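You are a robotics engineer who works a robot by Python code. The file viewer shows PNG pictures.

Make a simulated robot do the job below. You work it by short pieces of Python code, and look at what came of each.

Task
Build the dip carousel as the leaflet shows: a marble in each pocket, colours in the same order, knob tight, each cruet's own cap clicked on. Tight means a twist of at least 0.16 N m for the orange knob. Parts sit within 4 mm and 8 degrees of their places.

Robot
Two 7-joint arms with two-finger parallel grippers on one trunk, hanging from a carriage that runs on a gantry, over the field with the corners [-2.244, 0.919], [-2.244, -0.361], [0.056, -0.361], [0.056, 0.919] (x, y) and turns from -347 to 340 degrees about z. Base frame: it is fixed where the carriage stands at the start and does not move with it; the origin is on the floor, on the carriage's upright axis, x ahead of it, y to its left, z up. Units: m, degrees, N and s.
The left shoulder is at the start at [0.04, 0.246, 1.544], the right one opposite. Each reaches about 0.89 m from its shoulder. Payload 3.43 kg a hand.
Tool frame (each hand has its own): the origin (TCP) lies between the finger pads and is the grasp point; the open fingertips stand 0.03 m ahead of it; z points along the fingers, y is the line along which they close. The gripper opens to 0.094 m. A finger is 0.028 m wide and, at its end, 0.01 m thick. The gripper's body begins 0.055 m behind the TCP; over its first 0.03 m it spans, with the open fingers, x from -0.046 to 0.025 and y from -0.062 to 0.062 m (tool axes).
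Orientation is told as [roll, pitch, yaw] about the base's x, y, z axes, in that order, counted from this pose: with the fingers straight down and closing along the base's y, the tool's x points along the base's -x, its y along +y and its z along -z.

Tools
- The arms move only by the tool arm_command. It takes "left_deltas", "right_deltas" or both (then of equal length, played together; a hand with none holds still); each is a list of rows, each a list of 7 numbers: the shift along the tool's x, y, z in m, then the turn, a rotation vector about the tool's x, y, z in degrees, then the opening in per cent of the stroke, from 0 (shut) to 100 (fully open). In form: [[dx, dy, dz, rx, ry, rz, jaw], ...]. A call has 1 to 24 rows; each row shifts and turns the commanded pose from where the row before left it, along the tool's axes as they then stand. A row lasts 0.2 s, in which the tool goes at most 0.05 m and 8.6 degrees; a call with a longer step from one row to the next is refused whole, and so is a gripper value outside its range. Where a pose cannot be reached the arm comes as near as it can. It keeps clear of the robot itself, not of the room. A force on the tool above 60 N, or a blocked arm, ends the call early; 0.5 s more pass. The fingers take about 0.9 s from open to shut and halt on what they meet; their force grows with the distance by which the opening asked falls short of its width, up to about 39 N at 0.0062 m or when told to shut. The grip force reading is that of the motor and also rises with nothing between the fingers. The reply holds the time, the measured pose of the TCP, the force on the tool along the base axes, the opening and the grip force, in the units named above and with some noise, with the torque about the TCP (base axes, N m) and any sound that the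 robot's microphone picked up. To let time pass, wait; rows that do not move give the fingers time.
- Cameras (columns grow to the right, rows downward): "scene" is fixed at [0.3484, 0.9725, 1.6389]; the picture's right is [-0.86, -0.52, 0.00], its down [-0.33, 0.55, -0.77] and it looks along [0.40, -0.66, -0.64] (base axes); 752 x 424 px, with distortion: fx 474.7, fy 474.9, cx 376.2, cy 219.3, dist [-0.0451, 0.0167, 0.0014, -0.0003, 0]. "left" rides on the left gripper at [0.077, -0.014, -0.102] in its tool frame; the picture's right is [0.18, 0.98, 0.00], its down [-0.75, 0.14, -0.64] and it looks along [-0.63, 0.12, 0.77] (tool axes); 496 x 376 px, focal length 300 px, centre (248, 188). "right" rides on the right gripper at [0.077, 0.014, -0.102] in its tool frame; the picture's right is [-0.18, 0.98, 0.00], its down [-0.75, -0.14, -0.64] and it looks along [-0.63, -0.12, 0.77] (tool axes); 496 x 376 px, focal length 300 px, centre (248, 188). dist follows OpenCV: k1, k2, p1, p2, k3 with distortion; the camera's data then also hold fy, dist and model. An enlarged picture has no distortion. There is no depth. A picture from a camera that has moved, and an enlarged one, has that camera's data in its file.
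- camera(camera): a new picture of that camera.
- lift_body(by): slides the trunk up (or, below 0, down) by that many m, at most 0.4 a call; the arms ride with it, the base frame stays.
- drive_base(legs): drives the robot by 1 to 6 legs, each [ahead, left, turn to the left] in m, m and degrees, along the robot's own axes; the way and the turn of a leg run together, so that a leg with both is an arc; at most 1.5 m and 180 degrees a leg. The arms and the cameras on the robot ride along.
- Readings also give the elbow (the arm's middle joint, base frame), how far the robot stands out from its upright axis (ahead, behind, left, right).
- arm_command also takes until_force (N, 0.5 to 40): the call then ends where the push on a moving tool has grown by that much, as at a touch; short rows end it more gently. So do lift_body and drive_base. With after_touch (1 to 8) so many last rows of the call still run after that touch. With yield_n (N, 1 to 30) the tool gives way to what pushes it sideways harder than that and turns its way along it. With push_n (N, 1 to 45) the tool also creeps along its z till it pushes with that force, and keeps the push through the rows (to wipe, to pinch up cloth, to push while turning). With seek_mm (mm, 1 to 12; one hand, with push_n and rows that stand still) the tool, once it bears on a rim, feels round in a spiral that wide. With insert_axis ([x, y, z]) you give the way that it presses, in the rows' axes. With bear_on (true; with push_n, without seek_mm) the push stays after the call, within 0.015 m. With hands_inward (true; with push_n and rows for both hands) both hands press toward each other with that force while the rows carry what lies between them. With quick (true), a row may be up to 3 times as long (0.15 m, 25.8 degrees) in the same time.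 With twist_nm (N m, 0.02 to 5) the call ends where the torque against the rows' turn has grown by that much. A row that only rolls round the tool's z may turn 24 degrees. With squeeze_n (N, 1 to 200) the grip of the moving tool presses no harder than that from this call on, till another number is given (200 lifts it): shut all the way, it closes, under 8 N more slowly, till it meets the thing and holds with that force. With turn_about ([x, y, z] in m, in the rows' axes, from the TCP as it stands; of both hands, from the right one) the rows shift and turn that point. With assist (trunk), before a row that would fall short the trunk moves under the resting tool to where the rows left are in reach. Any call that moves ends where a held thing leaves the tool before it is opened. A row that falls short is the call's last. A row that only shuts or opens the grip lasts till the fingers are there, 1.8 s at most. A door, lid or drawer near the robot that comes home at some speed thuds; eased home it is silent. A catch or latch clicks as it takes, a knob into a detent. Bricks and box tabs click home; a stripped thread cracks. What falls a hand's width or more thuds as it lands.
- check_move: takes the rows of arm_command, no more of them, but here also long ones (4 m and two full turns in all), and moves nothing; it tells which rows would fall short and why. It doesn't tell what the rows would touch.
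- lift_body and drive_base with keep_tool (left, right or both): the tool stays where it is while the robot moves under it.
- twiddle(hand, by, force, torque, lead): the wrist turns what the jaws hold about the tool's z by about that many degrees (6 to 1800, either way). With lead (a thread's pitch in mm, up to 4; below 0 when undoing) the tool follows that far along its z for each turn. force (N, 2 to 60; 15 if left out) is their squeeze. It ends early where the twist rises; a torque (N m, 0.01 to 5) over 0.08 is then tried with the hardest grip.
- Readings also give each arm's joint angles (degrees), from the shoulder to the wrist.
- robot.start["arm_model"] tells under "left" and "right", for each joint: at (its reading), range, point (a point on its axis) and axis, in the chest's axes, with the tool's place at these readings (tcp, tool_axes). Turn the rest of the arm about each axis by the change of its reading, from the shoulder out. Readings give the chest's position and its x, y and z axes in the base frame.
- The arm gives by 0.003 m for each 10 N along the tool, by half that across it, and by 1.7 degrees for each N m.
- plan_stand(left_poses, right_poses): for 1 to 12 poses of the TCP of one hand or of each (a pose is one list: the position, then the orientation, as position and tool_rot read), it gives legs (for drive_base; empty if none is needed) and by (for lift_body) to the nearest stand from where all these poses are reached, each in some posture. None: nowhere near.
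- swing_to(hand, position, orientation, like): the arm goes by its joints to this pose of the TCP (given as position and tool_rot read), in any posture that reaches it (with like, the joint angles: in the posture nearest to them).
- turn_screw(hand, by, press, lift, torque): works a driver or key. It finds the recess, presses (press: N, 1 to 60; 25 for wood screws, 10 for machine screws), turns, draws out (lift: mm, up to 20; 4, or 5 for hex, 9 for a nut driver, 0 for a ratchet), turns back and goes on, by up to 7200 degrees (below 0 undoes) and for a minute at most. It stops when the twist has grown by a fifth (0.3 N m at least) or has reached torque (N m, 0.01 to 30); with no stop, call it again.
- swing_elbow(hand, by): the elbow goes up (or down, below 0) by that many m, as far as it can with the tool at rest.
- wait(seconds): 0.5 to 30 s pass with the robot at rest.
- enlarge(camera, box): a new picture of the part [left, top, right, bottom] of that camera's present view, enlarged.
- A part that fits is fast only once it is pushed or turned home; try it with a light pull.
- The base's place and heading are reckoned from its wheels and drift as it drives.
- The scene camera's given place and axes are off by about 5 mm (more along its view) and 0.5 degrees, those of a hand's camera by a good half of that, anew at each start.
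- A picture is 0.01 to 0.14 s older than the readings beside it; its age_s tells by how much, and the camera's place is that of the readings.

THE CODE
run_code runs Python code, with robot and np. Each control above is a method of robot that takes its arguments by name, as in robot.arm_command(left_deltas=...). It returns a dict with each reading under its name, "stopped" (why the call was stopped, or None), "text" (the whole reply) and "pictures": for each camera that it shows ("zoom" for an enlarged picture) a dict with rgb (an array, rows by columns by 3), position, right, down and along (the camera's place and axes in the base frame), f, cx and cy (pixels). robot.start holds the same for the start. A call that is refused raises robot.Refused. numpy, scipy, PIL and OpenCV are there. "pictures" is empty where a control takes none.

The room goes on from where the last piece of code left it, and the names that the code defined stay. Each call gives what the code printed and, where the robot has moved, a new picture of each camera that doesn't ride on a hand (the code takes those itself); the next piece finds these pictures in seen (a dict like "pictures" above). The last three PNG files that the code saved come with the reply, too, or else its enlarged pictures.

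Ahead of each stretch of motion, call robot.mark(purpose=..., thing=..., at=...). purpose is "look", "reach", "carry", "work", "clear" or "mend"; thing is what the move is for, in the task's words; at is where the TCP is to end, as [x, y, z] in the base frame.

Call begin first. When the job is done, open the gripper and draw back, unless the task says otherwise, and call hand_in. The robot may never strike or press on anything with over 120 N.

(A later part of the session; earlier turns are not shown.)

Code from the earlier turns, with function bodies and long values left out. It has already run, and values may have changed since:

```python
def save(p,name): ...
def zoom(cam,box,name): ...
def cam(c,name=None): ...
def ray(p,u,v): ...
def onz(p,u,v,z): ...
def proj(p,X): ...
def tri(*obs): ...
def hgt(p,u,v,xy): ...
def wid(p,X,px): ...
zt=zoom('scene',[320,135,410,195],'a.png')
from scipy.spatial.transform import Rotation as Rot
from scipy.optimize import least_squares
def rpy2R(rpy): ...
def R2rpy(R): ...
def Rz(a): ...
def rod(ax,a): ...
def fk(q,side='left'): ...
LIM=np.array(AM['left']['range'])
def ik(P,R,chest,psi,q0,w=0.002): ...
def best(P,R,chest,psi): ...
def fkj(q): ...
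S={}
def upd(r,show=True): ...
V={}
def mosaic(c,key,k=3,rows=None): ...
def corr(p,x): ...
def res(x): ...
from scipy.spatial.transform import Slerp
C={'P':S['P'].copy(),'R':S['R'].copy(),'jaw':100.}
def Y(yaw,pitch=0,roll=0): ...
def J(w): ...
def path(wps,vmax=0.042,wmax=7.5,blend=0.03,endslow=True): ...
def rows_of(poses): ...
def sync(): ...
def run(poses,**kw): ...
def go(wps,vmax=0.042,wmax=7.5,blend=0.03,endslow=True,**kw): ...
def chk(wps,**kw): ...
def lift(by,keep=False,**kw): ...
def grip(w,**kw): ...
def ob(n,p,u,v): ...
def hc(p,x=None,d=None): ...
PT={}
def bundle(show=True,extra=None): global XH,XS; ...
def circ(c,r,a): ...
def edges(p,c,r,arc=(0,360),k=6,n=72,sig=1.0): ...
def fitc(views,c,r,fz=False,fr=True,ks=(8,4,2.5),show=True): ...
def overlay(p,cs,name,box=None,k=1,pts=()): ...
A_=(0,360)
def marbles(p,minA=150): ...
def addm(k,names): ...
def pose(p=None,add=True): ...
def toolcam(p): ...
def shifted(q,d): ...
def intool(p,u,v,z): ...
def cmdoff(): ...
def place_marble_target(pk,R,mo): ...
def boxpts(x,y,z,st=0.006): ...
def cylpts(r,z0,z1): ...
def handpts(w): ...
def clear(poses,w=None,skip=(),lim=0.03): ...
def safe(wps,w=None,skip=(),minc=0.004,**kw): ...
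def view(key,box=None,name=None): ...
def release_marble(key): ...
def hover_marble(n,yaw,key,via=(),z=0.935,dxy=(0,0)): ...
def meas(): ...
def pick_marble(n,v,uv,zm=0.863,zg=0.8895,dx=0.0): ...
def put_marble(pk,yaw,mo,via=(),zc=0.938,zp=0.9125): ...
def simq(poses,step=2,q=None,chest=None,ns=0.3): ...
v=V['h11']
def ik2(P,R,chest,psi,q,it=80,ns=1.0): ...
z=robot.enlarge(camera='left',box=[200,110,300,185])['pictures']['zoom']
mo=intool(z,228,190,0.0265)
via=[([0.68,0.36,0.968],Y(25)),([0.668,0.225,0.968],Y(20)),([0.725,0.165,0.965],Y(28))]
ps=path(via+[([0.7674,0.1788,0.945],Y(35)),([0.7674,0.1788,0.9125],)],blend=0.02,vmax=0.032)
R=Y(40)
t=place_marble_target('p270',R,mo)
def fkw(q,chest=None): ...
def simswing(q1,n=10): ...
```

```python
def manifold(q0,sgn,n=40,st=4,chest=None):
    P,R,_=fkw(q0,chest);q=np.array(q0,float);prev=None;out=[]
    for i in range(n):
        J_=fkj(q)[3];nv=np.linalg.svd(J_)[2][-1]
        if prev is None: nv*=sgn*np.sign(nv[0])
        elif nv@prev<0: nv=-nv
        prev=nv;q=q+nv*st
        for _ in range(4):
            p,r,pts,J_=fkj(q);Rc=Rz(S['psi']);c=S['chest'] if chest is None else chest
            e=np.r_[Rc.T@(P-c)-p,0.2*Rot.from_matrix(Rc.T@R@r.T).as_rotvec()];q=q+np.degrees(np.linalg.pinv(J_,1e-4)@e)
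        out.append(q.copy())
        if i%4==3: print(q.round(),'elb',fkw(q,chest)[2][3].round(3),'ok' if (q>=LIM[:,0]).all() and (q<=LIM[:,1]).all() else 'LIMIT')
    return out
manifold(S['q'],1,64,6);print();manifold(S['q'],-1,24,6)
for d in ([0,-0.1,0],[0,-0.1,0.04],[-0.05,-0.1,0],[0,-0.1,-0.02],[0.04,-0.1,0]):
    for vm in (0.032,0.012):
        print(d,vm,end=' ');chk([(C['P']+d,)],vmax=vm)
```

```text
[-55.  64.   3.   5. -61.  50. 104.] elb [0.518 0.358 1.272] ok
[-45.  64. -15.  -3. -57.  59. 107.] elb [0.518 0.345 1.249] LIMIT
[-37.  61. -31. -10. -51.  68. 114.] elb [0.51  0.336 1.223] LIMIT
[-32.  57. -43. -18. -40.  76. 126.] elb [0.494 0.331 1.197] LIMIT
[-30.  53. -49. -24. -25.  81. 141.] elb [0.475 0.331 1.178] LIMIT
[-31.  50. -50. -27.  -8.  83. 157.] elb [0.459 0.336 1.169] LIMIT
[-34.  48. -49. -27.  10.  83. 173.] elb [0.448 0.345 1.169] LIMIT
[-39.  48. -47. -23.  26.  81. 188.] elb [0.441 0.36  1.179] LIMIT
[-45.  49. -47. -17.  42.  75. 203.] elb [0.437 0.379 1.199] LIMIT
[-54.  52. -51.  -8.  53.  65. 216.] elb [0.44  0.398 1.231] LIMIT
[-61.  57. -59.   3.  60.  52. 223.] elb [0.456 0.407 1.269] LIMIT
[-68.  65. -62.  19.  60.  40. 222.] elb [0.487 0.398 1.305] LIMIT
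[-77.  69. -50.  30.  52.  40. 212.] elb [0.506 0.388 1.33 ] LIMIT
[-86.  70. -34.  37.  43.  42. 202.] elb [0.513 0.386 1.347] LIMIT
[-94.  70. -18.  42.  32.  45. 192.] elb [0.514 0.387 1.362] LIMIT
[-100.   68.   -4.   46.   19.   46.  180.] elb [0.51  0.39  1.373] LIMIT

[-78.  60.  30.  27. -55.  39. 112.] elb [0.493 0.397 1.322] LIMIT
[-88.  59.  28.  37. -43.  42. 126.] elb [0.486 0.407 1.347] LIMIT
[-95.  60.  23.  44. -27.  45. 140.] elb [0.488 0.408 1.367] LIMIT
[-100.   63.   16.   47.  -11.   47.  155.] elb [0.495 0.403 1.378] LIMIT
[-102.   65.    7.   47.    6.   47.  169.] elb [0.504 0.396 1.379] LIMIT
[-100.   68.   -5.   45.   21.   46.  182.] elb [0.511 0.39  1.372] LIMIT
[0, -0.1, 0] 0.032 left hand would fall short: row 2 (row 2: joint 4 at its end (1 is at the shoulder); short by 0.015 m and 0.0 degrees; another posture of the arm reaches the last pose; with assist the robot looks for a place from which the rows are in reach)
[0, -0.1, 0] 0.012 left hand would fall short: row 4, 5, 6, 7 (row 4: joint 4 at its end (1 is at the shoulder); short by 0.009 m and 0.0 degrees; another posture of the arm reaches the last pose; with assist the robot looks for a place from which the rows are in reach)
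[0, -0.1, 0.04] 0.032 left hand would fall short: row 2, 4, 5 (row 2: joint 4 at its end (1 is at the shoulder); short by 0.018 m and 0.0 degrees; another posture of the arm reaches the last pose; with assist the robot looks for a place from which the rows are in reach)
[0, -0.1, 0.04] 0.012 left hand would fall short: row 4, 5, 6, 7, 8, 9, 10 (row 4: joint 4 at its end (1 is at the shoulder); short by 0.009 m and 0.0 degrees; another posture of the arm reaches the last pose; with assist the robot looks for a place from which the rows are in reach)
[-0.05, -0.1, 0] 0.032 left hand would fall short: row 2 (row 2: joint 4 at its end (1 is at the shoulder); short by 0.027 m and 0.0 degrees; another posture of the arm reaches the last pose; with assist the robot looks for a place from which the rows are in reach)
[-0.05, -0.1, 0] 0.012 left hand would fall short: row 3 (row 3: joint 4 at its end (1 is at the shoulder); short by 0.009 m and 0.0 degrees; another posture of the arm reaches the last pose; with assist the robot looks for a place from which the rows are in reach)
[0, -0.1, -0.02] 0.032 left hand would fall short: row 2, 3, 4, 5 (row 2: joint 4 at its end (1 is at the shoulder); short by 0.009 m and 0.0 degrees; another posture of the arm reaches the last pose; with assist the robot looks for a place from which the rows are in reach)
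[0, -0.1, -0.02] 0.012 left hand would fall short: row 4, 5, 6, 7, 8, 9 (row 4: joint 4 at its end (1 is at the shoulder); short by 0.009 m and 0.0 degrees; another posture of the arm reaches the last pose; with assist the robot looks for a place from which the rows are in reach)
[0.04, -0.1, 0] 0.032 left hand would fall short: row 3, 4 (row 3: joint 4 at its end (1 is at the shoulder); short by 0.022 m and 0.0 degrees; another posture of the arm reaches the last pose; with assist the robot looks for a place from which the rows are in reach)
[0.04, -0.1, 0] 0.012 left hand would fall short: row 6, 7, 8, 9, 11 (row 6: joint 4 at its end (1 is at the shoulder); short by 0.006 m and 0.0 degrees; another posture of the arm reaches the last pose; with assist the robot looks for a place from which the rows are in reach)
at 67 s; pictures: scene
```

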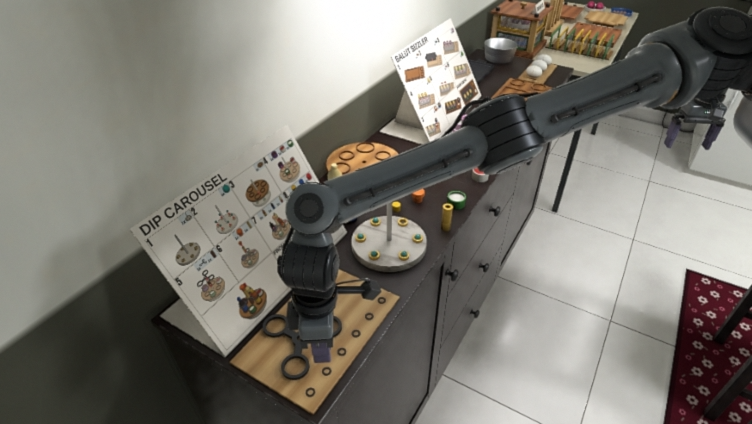

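```python
for P1,yaw,seed in (([0.675,0.45,0.99],25,[-60,50,52,55,-72,-10,110]),([0.668,0.30,0.99],22,[-56,45,52,80,-76,-20,130]),([0.668,0.225,0.975],20,[-52,48,42,90,-76,-20,140])):
    q1,e,er,pts=ik2(P1,Y(yaw),S['chest'],S['psi'],seed,ns=0.0);print(q1.round(),e,er)
    o=simswing(q1);clear(o,0.015,lim=0.06)
```

```text
[-65.  32.  77.  80. -79. -21. 110.] 0.01788789558923955 6.772639176381067
0.1 [0.666 0.595 0.933] [-1.  4. 36.] elb [0.5  0.38 1.29]
0.2 [0.654 0.567 0.907] [-2.  7. 36.] elb [0.49 0.39 1.29]
0.3 [0.647 0.538 0.89 ] [-3.  9. 35.] elb [0.47 0.4  1.28]
0.4 [0.644 0.511 0.881] [-4. 10. 34.] elb [0.46 0.41 1.28]
0.5 [0.646 0.487 0.88 ] [-5. 10. 32.] elb [0.44 0.42 1.27]
0.6 [0.65  0.468 0.887] [-5.  9. 31.] elb [0.43 0.42 1.27]
0.7 [0.657 0.455 0.9  ] [-6.  7. 29.] elb [0.41 0.43 1.27]
0.8 [0.665 0.447 0.919] [-5.  3. 27.] elb [0.4  0.43 1.27]
0.9 [0.673 0.446 0.943] [-4. -1. 26.] elb [0.38 0.44 1.26]
1.0 [0.679 0.451 0.973] [-2. -6. 25.] elb [0.36 0.44 1.26]
clear {}
[-61.  33.  67. 101. -80. -25. 131.] 0.023497540021994886 8.542971364823533
0.1 [0.665 0.582 0.925] [-1.  5. 36.] elb [0.5  0.38 1.29]
0.2 [0.653 0.54  0.893] [-1.  9. 36.] elb [0.49 0.39 1.28]
0.3 [0.644 0.495 0.872] [-2. 13. 35.] elb [0.48 0.4  1.28]
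0.4 [0.641 0.453 0.862] [-3. 14. 34.] elb [0.46 0.4  1.27]
0.5 [0.641 0.413 0.862] [-4. 15. 31.] elb [0.45 0.41 1.27]
0.6 [0.644 0.378 0.87 ] [-5. 14. 29.] elb [0.44 0.41 1.26]
0.7 [0.65  0.349 0.885] [-5. 11. 27.] elb [0.42 0.42 1.26]
0.8 [0.658 0.326 0.907] [-6.  6. 25.] elb [0.41 0.42 1.25]
0.9 [0.666 0.309 0.935] [-6.  1. 23.] elb [0.39 0.43 1.24]
1.0 [0.674 0.298 0.967] [-6. -6. 22.] elb [0.38 0.43 1.24]
clear {'post/body': (0.0559, 9), 'post/box': (0.0597, 9)}
[-65.  49.  59. 104. -83. -18. 150.] 2.0062885096040707e-16 2.3876185995301652e-14
0.1 [0.676 0.577 0.931] [-0.  5. 36.] elb [0.51 0.38 1.29]
0.2 [0.67  0.529 0.905] [ 0. 10. 37.] elb [0.5  0.38 1.29]
0.3 [0.666 0.481 0.888] [ 1. 13. 37.] elb [0.5  0.39 1.29]
0.4 [0.663 0.434 0.881] [ 1. 16. 35.] elb [0.49 0.39 1.29]
0.5 [0.661 0.389 0.882] [ 2. 17. 33.] elb [0.49 0.39 1.29]
0.6 [0.661 0.348 0.889] [ 2. 16. 31.] elb [0.48 0.4  1.29]
0.7 [0.661 0.311 0.904] [ 2. 14. 28.] elb [0.47 0.4  1.29]
0.8 [0.663 0.278 0.923] [ 1. 11. 25.] elb [0.47 0.4  1.28]
0.9 [0.665 0.249 0.947] [ 1.  6. 22.] elb [0.46 0.41 1.28]
1.0 [0.668 0.225 0.975] [ 0.  0. 20.] elb [0.46 0.41 1.28]
clear {'post/body': (0.0346, 7), 'post/flange': (0.0387, 7), 'post/box': (0.0292, 8)}
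at 67 s; pictures: none, as the robot has not moved
```

```python
def ikfix(P,R,q0,fix,chest=None):
    idx=[i for i in range(7) if i not in fix]
    def mk(x):
        q=np.array(q0,float);q[idx]=x
        for i,v_ in fix.items():q[i]=v_
        return q
    def f(x):
        p,r,_=fkw(mk(x),chest);return np.r_[(p-P)*10,Rot.from_matrix(r@R.T).as_rotvec()]
    s=least_squares(f,np.array(q0,float)[idx]);return mk(s.x),np.linalg.norm(s.fun)
for P1 in ([0.68,0.56,0.968],[0.68,0.52,0.968],[0.69,0.50,0.99],[0.70,0.47,0.968],[0.70,0.42,0.968]):
  for j1 in (-64,-58):
    q1,e=ikfix(np.array(P1),Y(28),[-62,55,50,45,-72,0,100],{0:j1})
    tr=np.array([fkw(S['q']*(1-t)+q1*t)[0] for t in np.linspace(0,1,11)])
    print(P1,q1.round(),round(e,4),'zmin',tr[:,2].min().round(3),'x',tr[:,0].min().round(3),tr[:,0].max().round(3))
```

```text
[0.68, 0.56, 0.968] [-64.  45.  81.  40. -82. -19.  87.] 0.0 zmin 0.922 x 0.669 0.683
[0.68, 0.56, 0.968] [-58.  44.  90.  37. -85. -32.  82.] 0.0 zmin 0.919 x 0.675 0.683
[0.68, 0.52, 0.968] [-64.  40.  79.  54. -84. -20.  98.] 0.0 zmin 0.906 x 0.659 0.683
[0.68, 0.52, 0.968] [-58.  40.  86.  52. -88. -29.  94.] 0.0 zmin 0.903 x 0.664 0.683
[0.69, 0.5, 0.99] [-64.  41.  82.  59. -88. -21. 103.] 0.0 zmin 0.909 x 0.662 0.69
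[0.69, 0.5, 0.99] [-58.  40.  87.  57. -92. -30. 100.] 0.0 zmin 0.906 x 0.666 0.69
[0.7, 0.47, 0.968] [-64.  42.  75.  62. -83. -18. 108.] 0.0 zmin 0.901 x 0.663 0.7
[0.7, 0.47, 0.968] [-58.  41.  80.  60. -88. -26. 105.] 0.0 zmin 0.897 x 0.665 0.7
[0.7, 0.42, 0.968] [-64.  41.  72.  73. -84. -18. 119.] 0.0 zmin 0.893 x 0.66 0.7
[0.7, 0.42, 0.968] [-58.  40.  76.  71. -89. -25. 116.] 0.0 zmin 0.889 x 0.66 0.7
at 67 s; pictures: none, as the robot has not moved
```

```python
P1=np.array([0.68,0.57,0.968]);q1,e=ikfix(P1,Y(30),[-62,55,50,45,-72,0,100],{0:-64.5});print(q1.round(),e);o=simswing(q1,5)
r=upd(robot.swing_to(hand='left',position=P1.tolist(),orientation=[0,0,30],like=q1.tolist()));C['P']=P1.copy();C['R']=Y(30);print((S['P']-C['P'])*1000)
for zc in (0.968,0.945):
    chk([([0.68,0.36,zc],Y(25)),([0.668,0.225,zc],Y(22)),([0.725,0.172,zc],Y(30)),([t[0],t[1],0.94],Y(40)),([t[0],t[1],0.912],)],vmax=0.032)
```

```text
[-64.  46.  80.  35. -81. -17.  86.] 2.4344571861781635e-12
0.2 [0.674 0.602 0.942] [-1.  1. 36.] elb [0.5  0.38 1.29]
0.4 [0.672 0.584 0.93 ] [-1.  2. 35.] elb [0.49 0.39 1.29]
0.6 [0.674 0.569 0.931] [-1.  2. 34.] elb [0.47 0.4  1.29]
0.8 [0.678 0.564 0.944] [-1.  2. 32.] elb [0.46 0.41 1.29]
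1.0 [0.68  0.57  0.968] [ 0. -0. 30.] elb [0.44 0.42 1.29]
t 69.6 stop None P [0.6796 0.5702 0.9692] rot [0.1, 0.0, 30.0] F [0.2, 0.9, -0.2] T [0.0, 0.01, 0.01] w 0.0148 gf 14.6 q [-63.8  46.1  79.9  35.4 -80.3 -17.8  85.9] elb [0.4431, 0.4166, 1.2884] chest [0.0489 0.0635 1.387 ] {}
[-0.4  0.2  1.2]
every row is in reach
every row is in reach
at 70 s; pictures: scene
```

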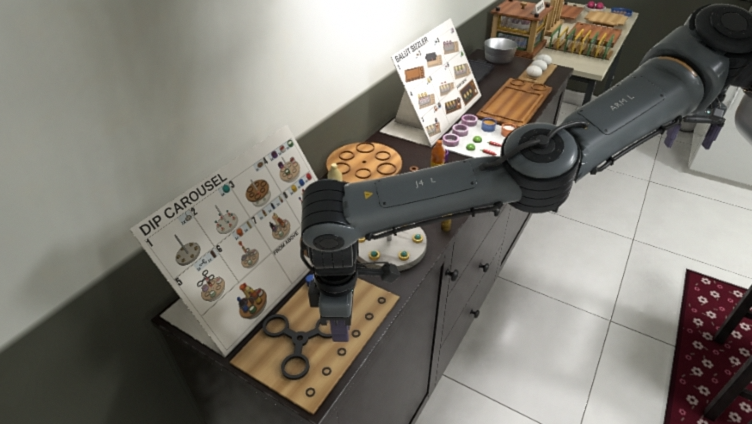

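```python
safe([([0.675,0.36,0.958],Y(25)),([0.668,0.225,0.955],Y(22)),([0.70,0.185,0.955],Y(26))],w=0.015,blend=0.03,vmax=0.032)
```

```text
clear {}
t 72.9 stop None P [0.701  0.1859 0.9548] rot [0.0, 0.0, 25.8] F [0.0, -0.1, 0.4] T [0.0, 0.02, 0.03] w 0.0148 gf 14.7 q [-55.4  56.3  49.   95.4 -80.7 -19.4 156.9] elb [0.4968, 0.375, 1.2734] chest [0.048  0.0625 1.3843] {}
   rows 14 err mm [ 1.   0.9 -0.2] deg [ 0.   0.  -0.2]
    ["left joints allow a turn about the tool's z of: [330.0, -10.0]"]
at 73 s; pictures: scene
```

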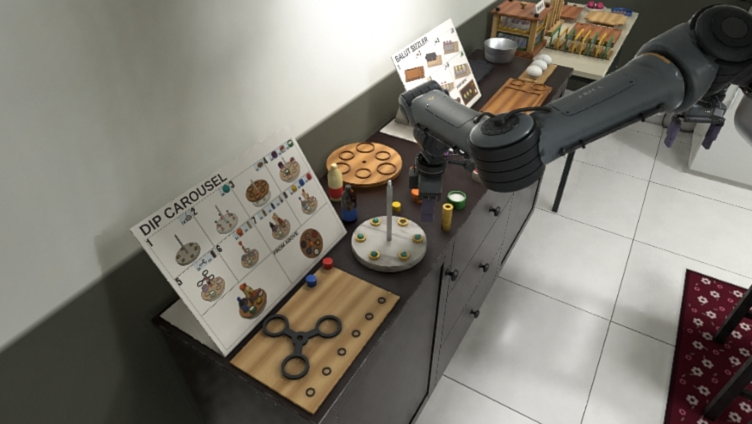

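```python
R=Y(38);t=place_marble_target('p270',R,mo)
wp=[([t[0],t[1],0.942],R),([t[0],t[1],0.912],)]
simq(path(wp,blend=0.02,vmax=0.022))
safe(wp,w=0.015,blend=0.02,vmax=0.022)
z=robot.enlarge(camera='left',box=[170,95,320,210])['pictures']['zoom'];P,R=pose(z);print('P',P,'want',t)
overlay(z,[(PT['p270'],0.0122),(PT['p270'],0.008)],'a.png',k=1.5)
```

```text
0 [0.71  0.184 0.953] [-54.  57.  48.  93. -81. -19. 157.] 0.0 0.0 elb [0.5  0.37 1.27] j5 [0.727 0.204 1.217]
2 [0.75  0.18  0.945] [-47.  62.  42.  82. -79. -18. 160.] 0.0 0.0 elb [0.53 0.35 1.27] j5 [0.764 0.199 1.21 ]
4 [0.767 0.178 0.918] [-39.  63.  33.  74. -75. -17. 158.] 0.0 0.0 elb [0.54 0.33 1.26] j5 [0.778 0.198 1.183]
5 [0.767 0.178 0.912] [-38.  63.  31.  73. -75. -17. 158.] 0.0 0.0 elb [0.54 0.33 1.26] j5 [0.778 0.198 1.177]
clear {'post/box': (0.0106, 2), 'post/body': (0.0128, 5), 'post/flange': (0.027, 4)}
t 74.6 stop None P [0.7656 0.1791 0.9129] rot [-0.1, 0.1, 37.8] F [0.7, 0.1, 0.0] T [0.04, 0.01, 0.01] w 0.0148 gf 15.0 q [-42.   66.   29.7  74.4 -70.9 -12.9 159.9] elb [0.5425, 0.3302, 1.2729] chest [0.0482 0.0624 1.3848] {}
   rows 6 err mm [-0.9  1.   0.9] deg [-0.14  0.02 -0.2 ]
    ["left joints allow a turn about the tool's z of: [340.0, -20.0]"]
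P [0.7678 0.1788 0.9121] want [0.7665 0.1781 0.8767]
at 75 s; pictures: scene, a.png
```

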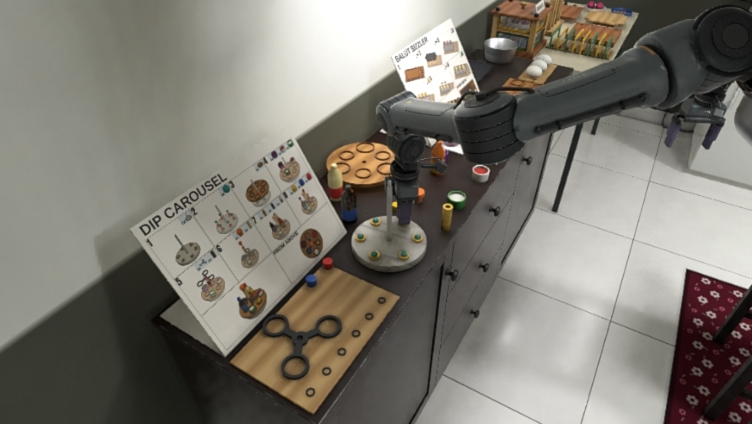

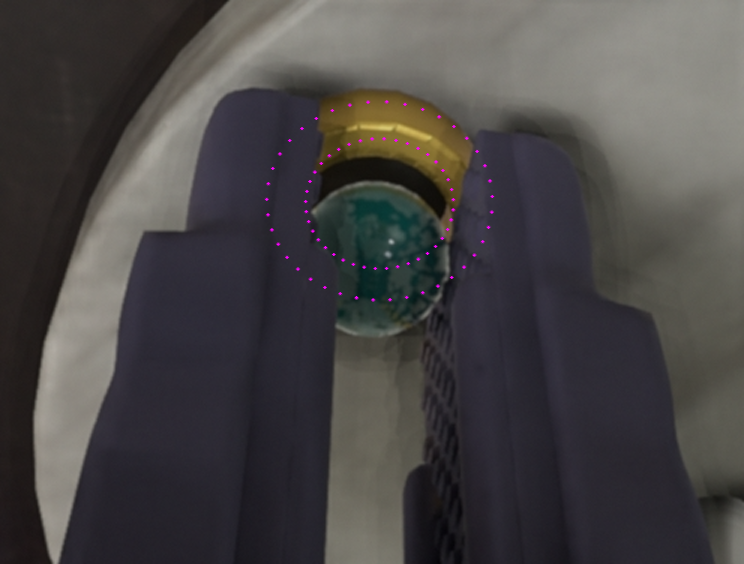

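```python
release_marble('k270')
def mani(P,yaw,zc,q0=None,n=70,st=5,every=5):
    ch=np.r_[S['chest'][:2],zc];q=S['q'].copy() if q0 is None else np.array(q0,float)
    if q0 is None:
        for t_ in np.linspace(0,1,12)[1:]:
            q,e,er,_=ik2(C['P']*(1-t_)+np.array(P)*t_,Slerp([0,1],Rot.from_matrix([C['R'],Y(yaw)]))(t_).as_matrix(),S['chest']*(1-t_)+ch*t_,S['psi'],q,it=14,ns=0.1)
    else: q,e,er,_=ik2(P,Y(yaw),ch,S['psi'],q,ns=0.1)
    print('start',q.round(),round(e,4));prev=None;z0=fkw(q,ch)[2][3,2];Rc=Rz(S['psi'])
    for i in range(n):
        nv=np.linalg.svd(fkj(q)[3])[2][-1]
        if prev is None: nv*=-np.sign(fkw(q+nv,ch)[2][3,2]-z0)
        elif nv@prev<0: nv=-nv
        prev=nv;q=q+nv*st
        for _ in range(3):
            p,r,pts,J_=fkj(q);e=np.r_[Rc.T@(np.array(P)-ch)-p,0.2*Rot.from_matrix(Rc.T@Y(yaw)@r.T).as_rotvec()];q=q+np.degrees(np.linalg.pinv(J_,1e-4)@e)
        if i%every==every-1: print('  ',q.round(),'elb',fkw(q,ch)[2][3].round(3),'' if (q>=LIM[:,0]).all() and (q<=LIM[:,1]).all() else 'LIMIT')
mani([0.79,0.13,0.95],0,1.385,n=45);mani([0.86,0.05,0.97],-50,1.385,n=45)
```

```text
t 75.7 stop None P [0.7656 0.1791 0.9129] rot [-0.1, 0.1, 37.8] F [0.0, 0.2, 0.0] T [-0.02, 0.02, -0.01] w 0.0317 gf 0.1 q [-42.   66.   29.7  74.4 -70.9 -12.9 159.9] elb [0.5425, 0.3302, 1.2729] chest [0.0482 0.0624 1.3847] {}
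   rows 1 err mm [-0.9  1.   0.9] deg [-0.14  0.02 -0.2 ]
    ["left joints allow a turn about the tool's z of: [340.0, -20.0]"]
start [-37.  76.  21.  74. -71.  -6. 131.] 0.0
   [-24.  67.  25.  71. -81. -19. 124.] elb [0.562 0.293 1.264] 
   [-14.  58.  33.  67. -91. -35. 118.] elb [0.547 0.276 1.218] LIMIT
   [  -5.   50.   42.   62. -100.  -51.  114.] elb [0.537 0.246 1.183] LIMIT
   [   5.   44.   52.   57. -109.  -68.  113.] elb [0.534 0.21  1.163] LIMIT
   [  14.   42.   61.   50. -121.  -83.  117.] elb [0.542 0.176 1.163] LIMIT
   [  22.   44.   64.   39. -135.  -95.  127.] elb [0.558 0.158 1.181] LIMIT
   [  28.   48.   64.   25. -147. -104.  139.] elb [0.578 0.152 1.209] LIMIT
   [  34.   53.   66.    7. -149. -117.  141.] elb [0.595 0.159 1.242] LIMIT
   [  35.   57.   77.   -5. -142. -131.  131.] elb [0.6   0.177 1.258] LIMIT
start [ 36.  69. -32.  41. -81. -16.  66.] 0.0
   [ 31.  64. -13.  38. -84. -29.  60.] elb [0.605 0.172 1.269] LIMIT
   [ 28.  60.   5.  36. -86. -44.  55.] elb [0.598 0.166 1.251] LIMIT
   [ 27.  55.  23.  35. -87. -60.  49.] elb [0.591 0.157 1.233] LIMIT
   [ 27.  49.  39.  36. -86. -77.  42.] elb [0.58  0.146 1.213] LIMIT
   [ 28.  43.  53.  41. -81. -91.  32.] elb [0.565 0.129 1.189] 
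   [ 27.  36.  61.  49. -69. -99.  17.] elb [0.545 0.112 1.164] 
   [  25.   32.   61.   57.  -52. -100.    1.] elb [0.527 0.103 1.145] 
   [  23.   29.   58.   63.  -34. -101.  -15.] elb [0.513 0.101 1.132] 
   [  22.   28.   54.   65.  -15. -101.  -30.] elb [0.505 0.101 1.125]
at 76 s; pictures: scene, b.png
```

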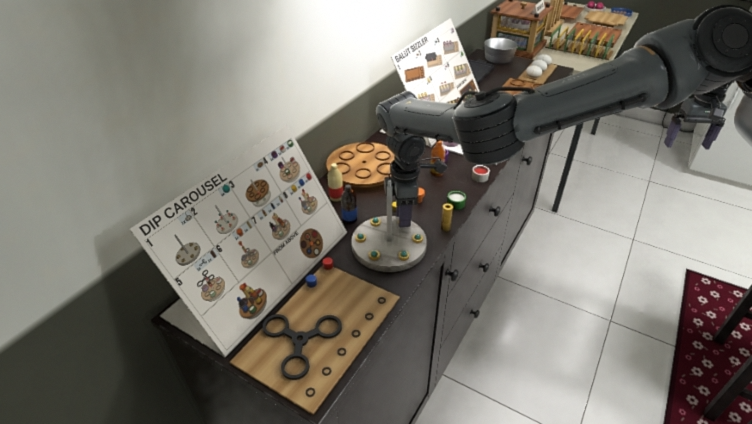

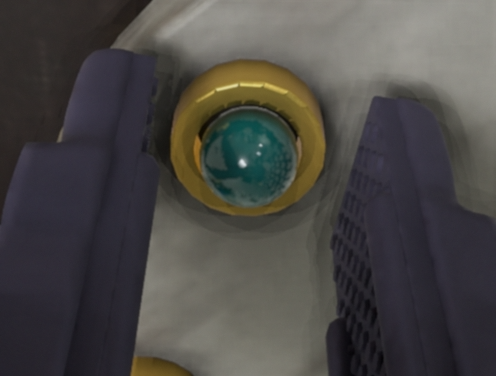

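```python
ob('p270','k270',247,149)
mani([0.872,0.04,0.97],-70,1.385,n=45);mani([0.885,0.03,0.97],-80,1.385,n=45);mani([0.917,0.0015,0.975],-91,1.385,n=45)
```

```text
start [ 46.  65. -38.  31. -80. -17.  41.] 0.0
   [ 41.  62. -19.  29. -82. -31.  35.] elb [0.61  0.145 1.278] 
   [ 36.  59.  -1.  28. -82. -45.  29.] elb [0.605 0.145 1.263] 
   [ 33.  55.  18.  29. -82. -60.  23.] elb [0.597 0.144 1.246] 
   [ 31.  50.  35.  32. -80. -75.  16.] elb [0.586 0.139 1.223] 
   [ 29.  44.  49.  39. -73. -88.   6.] elb [0.57  0.127 1.196] 
   [ 28.  38.  56.  48. -60. -96.  -9.] elb [0.55  0.112 1.17 ] 
   [ 26.  33.  57.  55. -43. -98. -25.] elb [0.532 0.103 1.151] 
   [ 25.  31.  54.  59. -25. -99. -41.] elb [0.521 0.099 1.14 ] 
   [ 24.  30.  50.  61.  -6. -99. -56.] elb [0.515 0.098 1.135] 
start [ 60.  58. -47.  10. -77. -19.  19.] 0.0001
   [ 54.  59. -28.  13. -77. -33.  15.] elb [0.614 0.103 1.296] 
   [ 47.  58.  -8.  17. -76. -46.  11.] elb [0.611 0.117 1.283] 
   [ 41.  56.  11.  21. -75. -59.   7.] elb [0.605 0.127 1.264] 
   [ 35.  52.  29.  27. -72. -73.   0.] elb [0.594 0.13  1.239] 
   [ 32.  46.  43.  35. -66. -85.  -9.] elb [0.578 0.124 1.209] 
   [ 29.  40.  51.  44. -53. -92. -24.] elb [0.558 0.111 1.181] 
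   [ 28.  35.  52.  51. -36. -96. -40.] elb [0.542 0.102 1.162] 
   [ 27.  33.  50.  55. -18. -97. -55.] elb [0.532 0.096 1.151] 
   [ 27.  32.  46.  56.   1. -97. -71.] elb [0.528 0.092 1.148] 
start [ 57.  53.  10.   4. -46. -67. -35.] 0.0
   [ 46.  50.  25.  17. -46. -76. -35.] elb [0.603 0.099 1.263] 
   [ 39.  45.  37.  29. -37. -84. -45.] elb [0.586 0.097 1.227] 
   [ 37.  41.  41.  36. -21. -89. -60.] elb [0.571 0.088 1.203] 
   [ 37.  38.  40.  39.  -3. -90. -76.] elb [0.564 0.077 1.195] 
   [ 39.  37.  37.  38.  15. -90. -93.] elb [0.564 0.066 1.199] 
   [  44.   38.   35.   32.   32.  -86. -108.] elb [0.571 0.052 1.217] 
   [  53.   39.   35.   20.   45.  -78. -121.] elb [0.586 0.039 1.253] 
   [  63.   44.   37.    3.   46.  -67. -123.] elb [0.605 0.045 1.303] 
   [  70.   48.   30.  -10.   34.  -62. -111.] elb [0.616 0.059 1.338] LIMIT
at 76 s; pictures: none, as the robot has not moved
```

```python
robot.mark(purpose='reach',thing='tray',at=[0.9174,0.0015,0.907])
safe([([C['P'][0],C['P'][1]-0.003,0.955],),([0.80,0.125,0.975],Y(10),J(0.04)),([0.884,0.03,0.975],Y(-91),J(0.072))],blend=0.02)
v=view('h13',None,'a.png')
```

```text
clear {'post/body': (0.0133, 0), 'post/box': (0.0183, 0), 'post/flange': (0.0277, 0), 'post/fingers': (0.0284, 0)}
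Traceback (most recent call last):
  File "code60", line 3, in <module>
    safe([([C['P'][0],C['P'][1]-0.003,0.955],),([0.80,0.125,0.975],Y(10),J(0.04)),([0.884,0.03,0.975],Y(-91),J(0.072))],blend=0.02)
    ~~~~^^^^^^^^^^^^^^^^^^^^^^^^^^^^^^^^^^^^^^^^^^^^^^^^^^^^^^^^^^^^^^^^^^^^^^^^^^^^^^^^^^^^^^^^^^^^^^^^^^^^^^^^^^^^^^^^^^^^^^^^^^^
  File "code31", line 35, in safe
    if c<minc or not t.startswith('every row'): raise RuntimeError(f'not run: {c} {t}')
                                                ^^^^^^^^^^^^^^^^^^^^^^^^^^^^^^^^^^^^^^^
RuntimeError: not run: 0.0133 left hand would fall short: row 17, 18, 19 (row 17: joint 1 at its end (1 is at the shoulder); short by 0.006 m and 4.0 degrees; another posture of the arm reaches the last pose; with assist the robot looks for a place from which the rows are in reach)
at 76 s; pictures: scene
```

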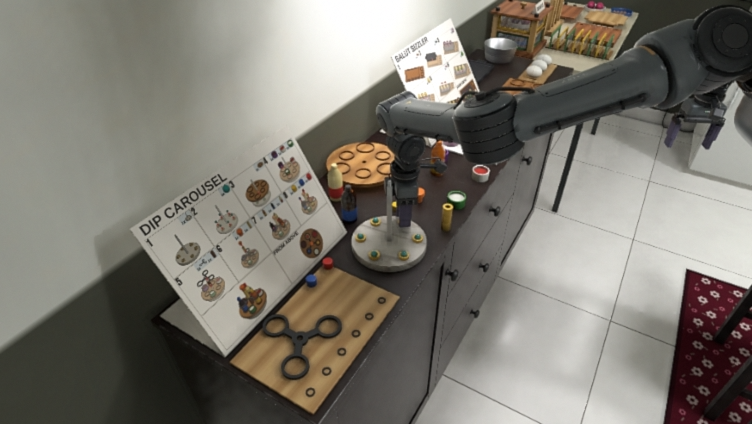

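```python
for end,yaw,zm in (([0.884,0.03,0.96],-91,0.96),([0.884,0.03,0.945],-91,0.95),([0.87,0.04,0.96],-91,0.96),([0.86,0.05,0.95],-91,0.95),([0.884,0.03,0.96],-30,0.96),([0.86,0.05,0.95],-30,0.95),([0.917,0.0015,0.975],-91,0.975)):
    print(end,yaw,end=' ');chk([([C['P'][0],C['P'][1]-0.003,0.948],),([0.80,0.125,zm],Y(10),J(0.04)),(end,Y(yaw),J(0.072))],blend=0.02)
```

```text
[0.884, 0.03, 0.96] -91 left hand would fall short: row 15, 16, 17, 18, 19 (row 15: joint 1 at its end (1 is at the shoulder); short by 0.004 m and 3.0 degrees; another posture of the arm reaches the last pose; with assist the robot looks for a place from which the rows are in reach)
[0.884, 0.03, 0.945] -91 every row is in reach
[0.87, 0.04, 0.96] -91 left hand would fall short: row 17, 18, 19 (row 17: joint 1 at its end (1 is at the shoulder); short by 0.007 m and 5.0 degrees; another posture of the arm reaches the last pose; with assist the robot looks for a place from which the rows are in reach)
[0.86, 0.05, 0.95] -91 every row is in reach
[0.884, 0.03, 0.96] -30 left hand would fall short: row 10, 11, 12 (row 10: joint 1 at its end (1 is at the shoulder); short by 0.017 m and 5.0 degrees; another posture of the arm reaches the last pose; with assist the robot looks for a place from which the rows are in reach)
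[0.86, 0.05, 0.95] -30 every row is in reach
[0.917, 0.0015, 0.975] -91 left hand would fall short: row 14, 15, 16, 17, 18, 19, 20 (row 14: joint 1 at its end (1 is at the shoulder); short by 0.008 m and 4.0 degrees; another posture of the arm reaches the last pose; with assist the robot looks for a place from which the rows are in reach)
at 76 s; pictures: scene
```

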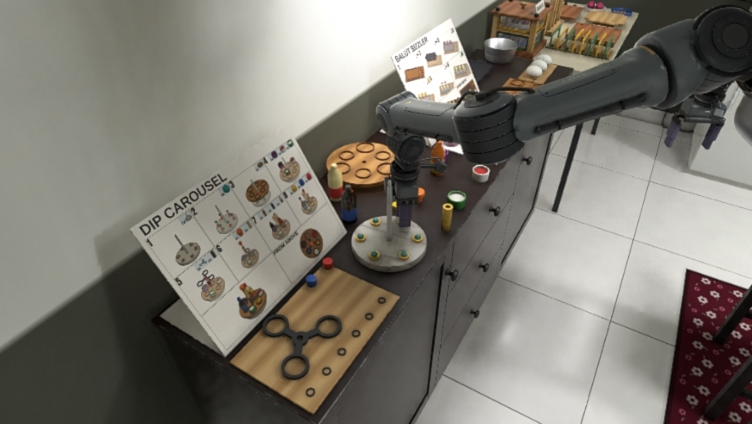

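```python
mani([0.866,0.048,0.948],-91,1.385,n=40)
wp=[([C['P'][0],C['P'][1]-0.003,0.948],),([0.80,0.125,0.95],Y(10),J(0.04)),([0.866,0.048,0.948],Y(-91),J(0.072))]
chk(wp,blend=0.02);clear(path(wp,blend=0.02),lim=0.04)
```

```text
start [ 42.  66. -40.  33. -77. -13.  21.] 0.0
   [ 36.  63. -21.  31. -79. -26.  15.] elb [0.607 0.153 1.269] 
   [ 32.  59.  -3.  29. -80. -40.   9.] elb [0.601 0.152 1.255] 
   [ 29.  55.  16.  30. -80. -55.   2.] elb [0.593 0.152 1.237] 
   [ 27.  50.  33.  33. -78. -70.  -5.] elb [0.581 0.148 1.215] 
   [ 26.  44.  47.  39. -72. -84. -16.] elb [0.565 0.137 1.188] 
   [ 25.  37.  55.  47. -59. -92. -31.] elb [0.544 0.122 1.162] 
   [ 23.  33.  57.  54. -43. -95. -47.] elb [0.526 0.112 1.144] 
   [ 22.  30.  55.  59. -24. -96. -63.] elb [0.514 0.106 1.133] 
every row is in reach
clear {'post/body': (0.0134, 0), 'post/box': (0.0184, 0), 'post/flange': (0.0279, 0), 'post/fingers': (0.0285, 0), 'knob/fingers': (0.0374, 16)}
at 76 s; pictures: scene
```

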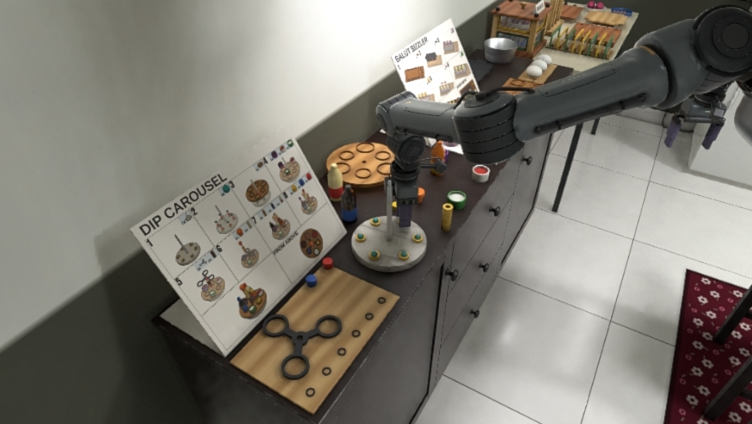

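```python
safe(wp,blend=0.02)
v=view('h13',None,'a.png')
mani(C['P'],-91,S['chest'][2],q0=S['q'],n=60)
```

```text
clear {'post/body': (0.0134, 0), 'post/box': (0.0184, 0), 'post/flange': (0.0279, 0), 'post/fingers': (0.0285, 0)}
t 80.7 stop None P [0.8656 0.0479 0.9482] rot [0.0, 0.0, -90.9] F [0.0, -0.2, 0.1] T [0.02, 0.02, -0.01] w 0.0718 gf 0.1 q [ 41.8  66.  -40.6  34.1 -77.3 -13.   22.1] elb [0.6097, 0.1566, 1.2834] chest [0.0487 0.0629 1.3835] {}
   rows 20 err mm [-0.4 -0.1  0.2] deg [0.  0.  0.1]
    ["left joints allow a turn about the tool's z of: [210.0, -160.0]"]
start [ 43.  66. -43.  35. -77. -11.  23.] 0.0
   [ 37.  63. -24.  32. -79. -24.  16.] elb [0.608 0.155 1.27 ] 
   [ 33.  60.  -5.  30. -81. -38.  10.] elb [0.602 0.154 1.256] 
   [ 29.  56.  13.  30. -80. -53.   4.] elb [0.595 0.153 1.238] 
   [ 27.  51.  30.  32. -79. -68.  -3.] elb [0.584 0.149 1.217] 
   [ 26.  45.  45.  38. -74. -82. -13.] elb [0.568 0.139 1.191] 
   [ 25.  38.  55.  46. -62. -91. -27.] elb [0.548 0.124 1.165] 
   [ 24.  33.  57.  54. -46. -95. -43.] elb [0.529 0.113 1.145] 
   [ 23.  30.  55.  59. -28. -96. -59.] elb [0.516 0.107 1.132] 
   [ 22.  29.  52.  61.  -9. -97. -75.] elb [0.509 0.103 1.127] 
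   [ 22.  29.  48.  61.  10. -97. -90.] elb [0.508 0.099 1.127] 
   [  24.   30.   43.   59.   29.  -96. -106.] elb [0.514 0.094 1.133] 
   [  27.   31.   40.   53.   47.  -95. -122.] elb [0.525 0.084 1.145]
at 81 s; pictures: scene, a.png
```

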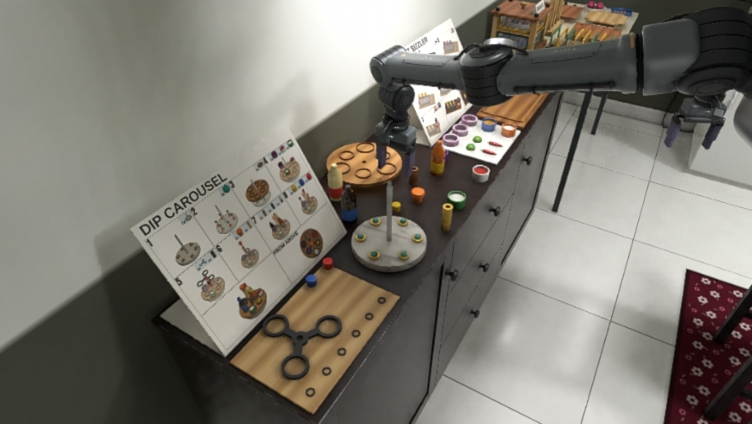

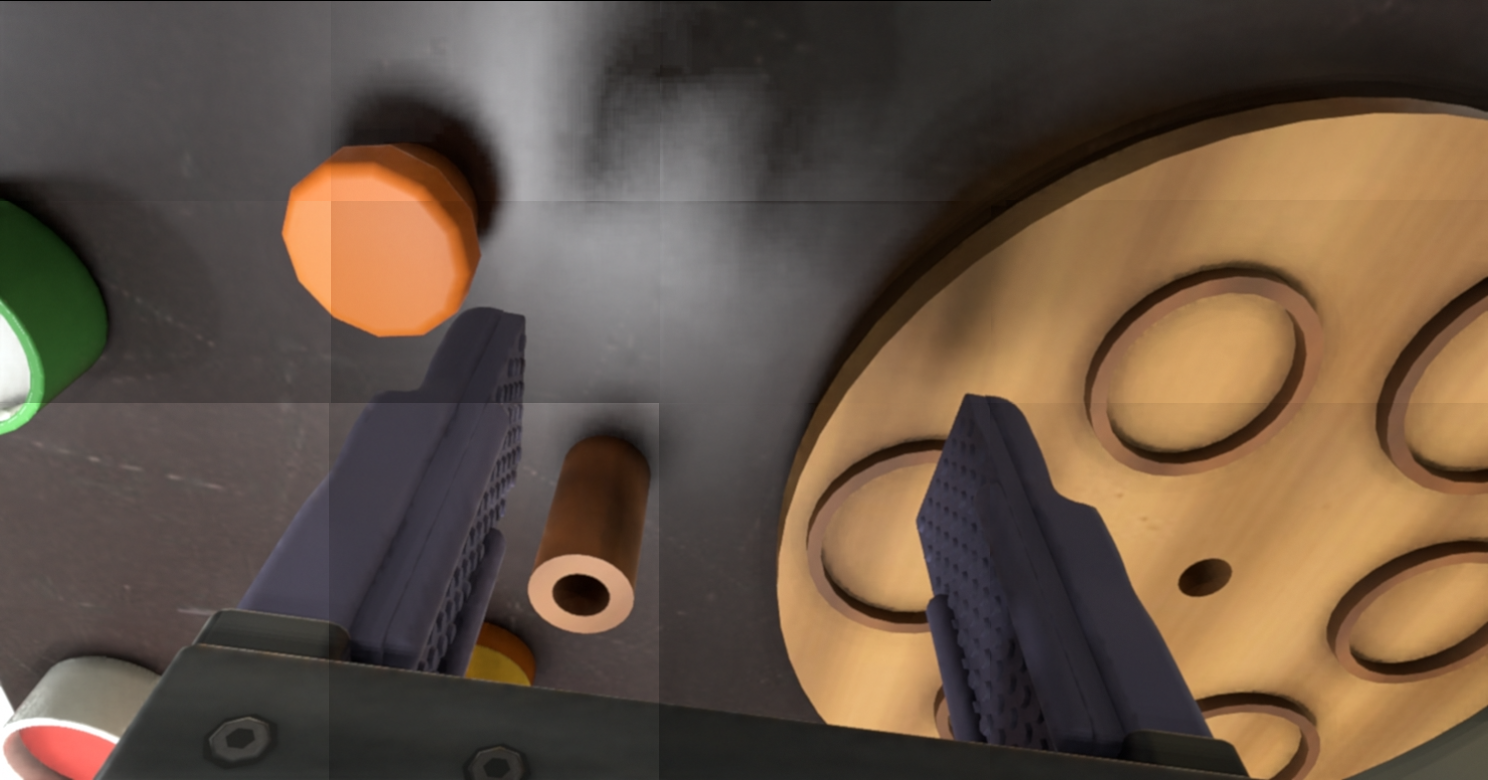

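```python
r=upd(robot.swing_elbow(hand='left',by=-0.145));print((S['P']-C['P'])*1000,r['text'][-200:])
v=view('h14',None,'a.png')
ob('hole','h13',1205,577);ob('brown','h13',581,594);ob('knob','h13',376,247);ob('r120','h13',1206,375)
bundle()
```

```text
t 83.8 stop None P [0.8659 0.0479 0.9481] rot [0.0, 0.0, -90.8] F [0.2, -0.4, -0.7] T [0.02, 0.01, 0.0] w 0.0718 gf 0.0 q [ 23.7  33.2  56.7  53.7 -44.8 -95.1 -44.3] elb [0.525, 0.1124, 1.1444] chest [0.0498 0.0622 1.3861] {}
[-0.1 -0.1  0.1] heading: [0.0487, 0.0615, -64.2]
stands out: [0.6, 0.094, 0.784, 0.379]
chest position: [0.0498, 0.0622, 1.3861]
chest axes: [[0.4348, -0.9005, 0.0], [0.9005, 0.4348, 0.0001], [-0.0001, -0.0001, 1.0]]
XS [ 0.0021  0.0036  0.0006  0.4119 -0.5354  0.0925] XH [ 0.0005  0.0006 -0.0055 -0.0355  0.2699 -0.1121] rms 0.47
knob [0.7923 0.0516 0.8786] [0.9, 1.2, 1.1, 0.9, 0.7]
brown [ 0.8393 -0.0139  0.8986] [1.9, 2.1, 1.2]
white [ 0.6867 -0.1348  0.8745] [0.0, 0.0]
ycr [ 0.8053 -0.097   0.9516] [1.0, 1.3, 1.6]
r180 [0.9181 0.0024 0.8822] [1.2, 1.2]
r120 [0.9631 0.056  0.8824] [1.8, 1.6, 2.1, 0.9]
r240 [ 0.9638 -0.0523  0.8819] [0.2, 0.2]
bcorner [ 0.6687 -0.2197  0.8529] [0.0, 0.1]
lcorner [ 0.8815 -0.2127  0.8539] [1.3, 2.6, 1.0]
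ycap [0.8231 0.115  0.8647] [0.1, 0.1]
bcr [0.9038 0.2136 0.957 ] [0.6, 0.7]
tip [0.7674 0.2475 1.0415] [0.1, 0.3]
p270 [0.7682 0.1794 0.8776] [0.7, 0.6, 0.6]
p330 [0.8269 0.2133 0.8776] [0.6, 1.0, 0.3]
p30 [0.8269 0.2814 0.8781] [0.7, 1.1, 0.7]
hole [0.9955 0.0002 0.877 ] [2.3, 1.3, 0.7]
r60 [1.0391 0.0661 0.875 ] [0.4, 0.3]
l1corner [0.8815 0.2617 0.853 ] [0.9, 0.9]
m1 [0.7748 0.4701 0.8636] [0.4, 0.8, 0.4, 0.1]
m2 [0.7349 0.473  0.8636] [0.7, 1.0, 0.6, 0.2, 0.3, 0.6]
m3 [0.718  0.4232 0.8635] [0.9, 0.4, 1.0, 0.4]
m4 [0.684  0.623  0.8644] [0.1, 0.4, 0.4]
m5 [0.6554 0.5615 0.8568] [0.3, 0.2]
m6 [0.6712 0.2901 0.8567] [0.8, 0.3, 0.4, 0.3]
p150 [0.709  0.2817 0.8787] [0.6, 0.4, 0.1]
p210 [0.709  0.2137 0.8775] [1.1, 0.9, 0.2]
p90 [0.7671 0.316  0.8797] [2.2, 1.8, 0.8]
rcap [0.8504 0.3839 0.872 ] [1.9, 3.1, 1.1, 0.4, 2.2]
bcap [0.851  0.4455 0.8712] [1.0, 1.2, 2.3, 1.2, 1.2]
green [0.6984 0.0065 0.8686] [1.0, 1.2]
w1 [0.693  0.4081 0.8565] [0.8, 0.4, 0.1, 0.5, 0.0]
w2 [0.693  0.4579 0.8566] [1.2, 0.1, 0.3, 0.5, 0.3, 0.9]
gold0 [0.7774 0.122  0.9176] [0.3, 0.4]
hub [0.7786 0.5783 0.8644] [0.4, 0.8]
[[ 0.0003  0.0004  0.      0.0566 -0.0585 -0.0297]
 [-0.0001 -0.      0.0003 -0.0462  0.0332  0.0024]
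 [-0.0001 -0.0006  0.0003 -0.0888 -0.0235  0.0846]
 [-0.0003  0.0004  0.0006  0.0294 -0.0332  0.0203]
 [ 0.0003 -0.0003 -0.0001 -0.0117 -0.0104 -0.0225]
 [ 0.     -0.      0.     -0.      0.      0.    ]
 [ 0.0003 -0.0002  0.0002 -0.0105 -0.0183 -0.0222]
 [-0.0002  0.0007 -0.0004  0.0397  0.0101  0.002 ]
 [ 0.0003  0.0002  0.0003  0.0057 -0.0196 -0.0001]
 [ 0.0003 -0.0006  0.0002 -0.0306 -0.0076  0.0142]
 [ 0.0002 -0.      0.0001 -0.0031 -0.016  -0.0009]
 [-0.      0.0002  0.      0.0095  0.001   0.0059]
 [-0.0003 -0.0002 -0.0009  0.0111  0.074  -0.0473]
 [-0.0002  0.0001 -0.      0.0046  0.0095  0.0064]
 [-0.     -0.0002  0.0001 -0.0089 -0.0055 -0.003 ]
 [-0.0005 -0.     -0.0002 -0.0061  0.0264  0.0092]
 [ 0.      0.0001 -0.0004  0.02    0.0187  0.0396]
 [-0.     -0.     -0.      0.     -0.      0.    ]]
at 84 s; pictures: scene, a.png
```

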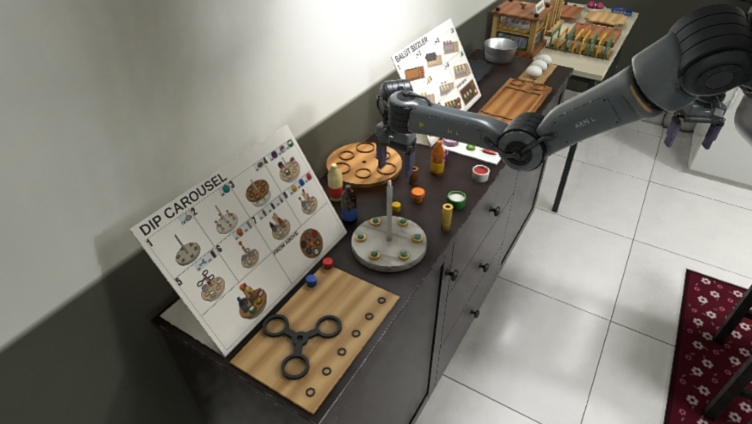

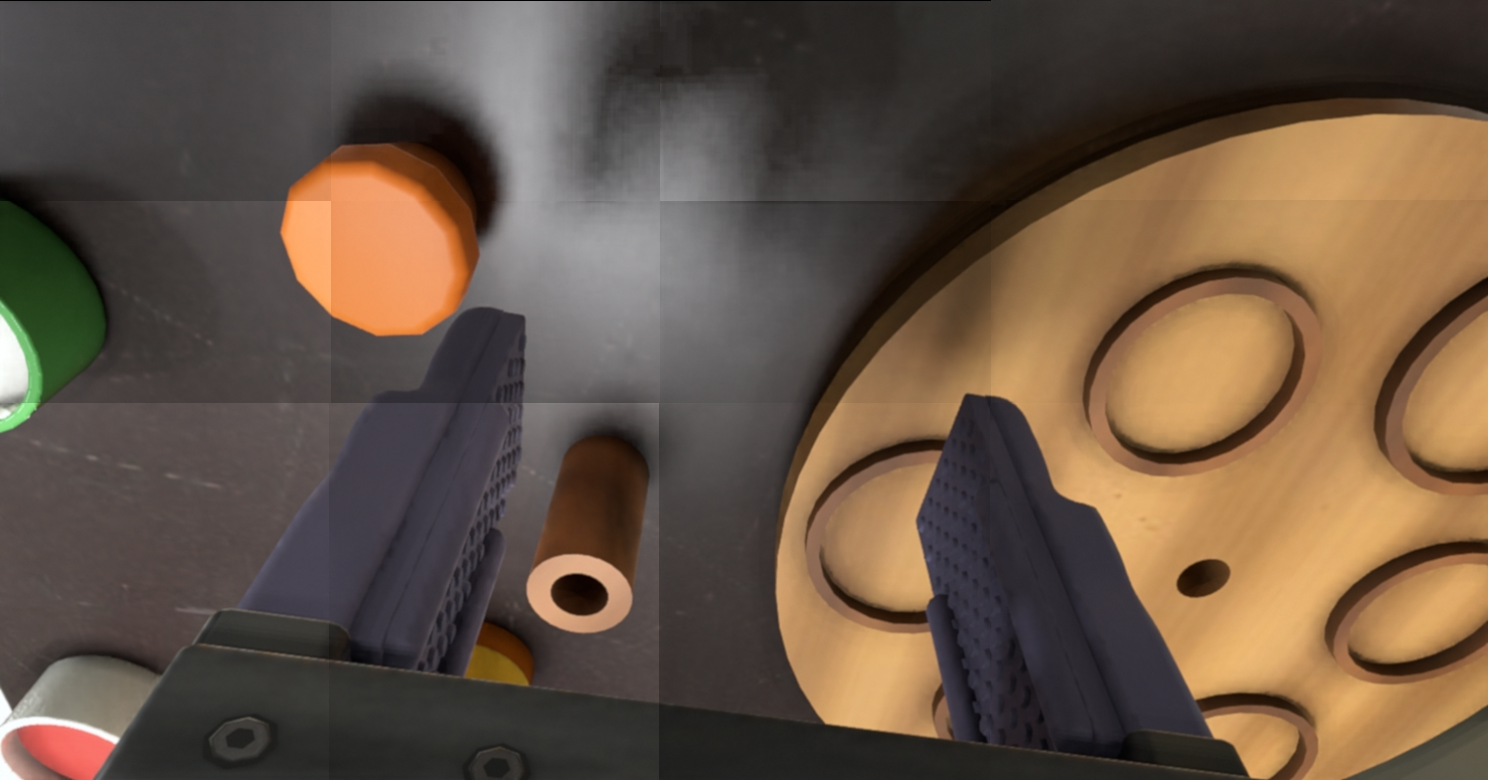

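```python
cr,rr=fitc([(V['h13'],(100,270)),(V['h1'],A_),(zt,A_)],[0.918,0.0024,0.882],0.029,ks=(3,2))
cri,rri=fitc([(V['h13'],(100,270)),(V['h1'],A_),(zt,A_)],[0.918,0.0024,0.882],0.026,ks=(3,2))
hole=PT['hole'];ang=np.degrees(np.arctan2(hole[1]-cr[1],hole[0]-cr[0]));print(ang,np.linalg.norm((hole-cr)[:2]))
safe([([cr[0],cr[1],0.988],Y(-90+ang))],vmax=0.03)
lift(-0.066)
v=view('h15',None,'a.png');print(v['tP'])
overlay(v,[(cr,rr),(cr,rri),(hole,0.0065)],'a.png')
```

```text
circle [0.9181 0.0022 0.882 ] r 0.0285 med res mm 0.32 n 212
circle [0.9176 0.0018 0.882 ] r 0.026 med res mm 0.38 n 205
-1.4709154582794828 0.07744278573562284
clear {}
t 85.0 stop None P [0.9178 0.0038 0.9878] rot [-0.1, 0.1, -91.3] F [0.4, -0.2, 0.7] T [0.0, 0.01, 0.0] w 0.0718 gf 0.1 q [ 38.4  43.3  39.8  33.5 -34.  -88.6 -49.1] elb [0.5813, 0.0971, 1.2183] chest [0.0496 0.0621 1.3861] {}
   rows 4 err mm [-0.3  1.6 -0.2] deg [0.1  0.1  0.17]
    ["left joints allow a turn about the tool's z of: [140.0, -300.0]"]
t 86.3 stop None P [0.9193 0.0029 0.9227] rot [0.0, 0.0, -91.3] F [-0.3, -1.1, 0.3] T [0.01, 0.02, 0.03] w 0.0718 gf 0.0 q [ 38.4  43.2  40.1  34.  -33.3 -89.  -49.7] elb [0.5795, 0.0922, 1.1503] chest [0.0484 0.0628 1.3176] {}
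   err mm [1.2 0.7 0.7]
[0.9196 0.0028 0.9232]
at 86 s; pictures: scene, a.png
```

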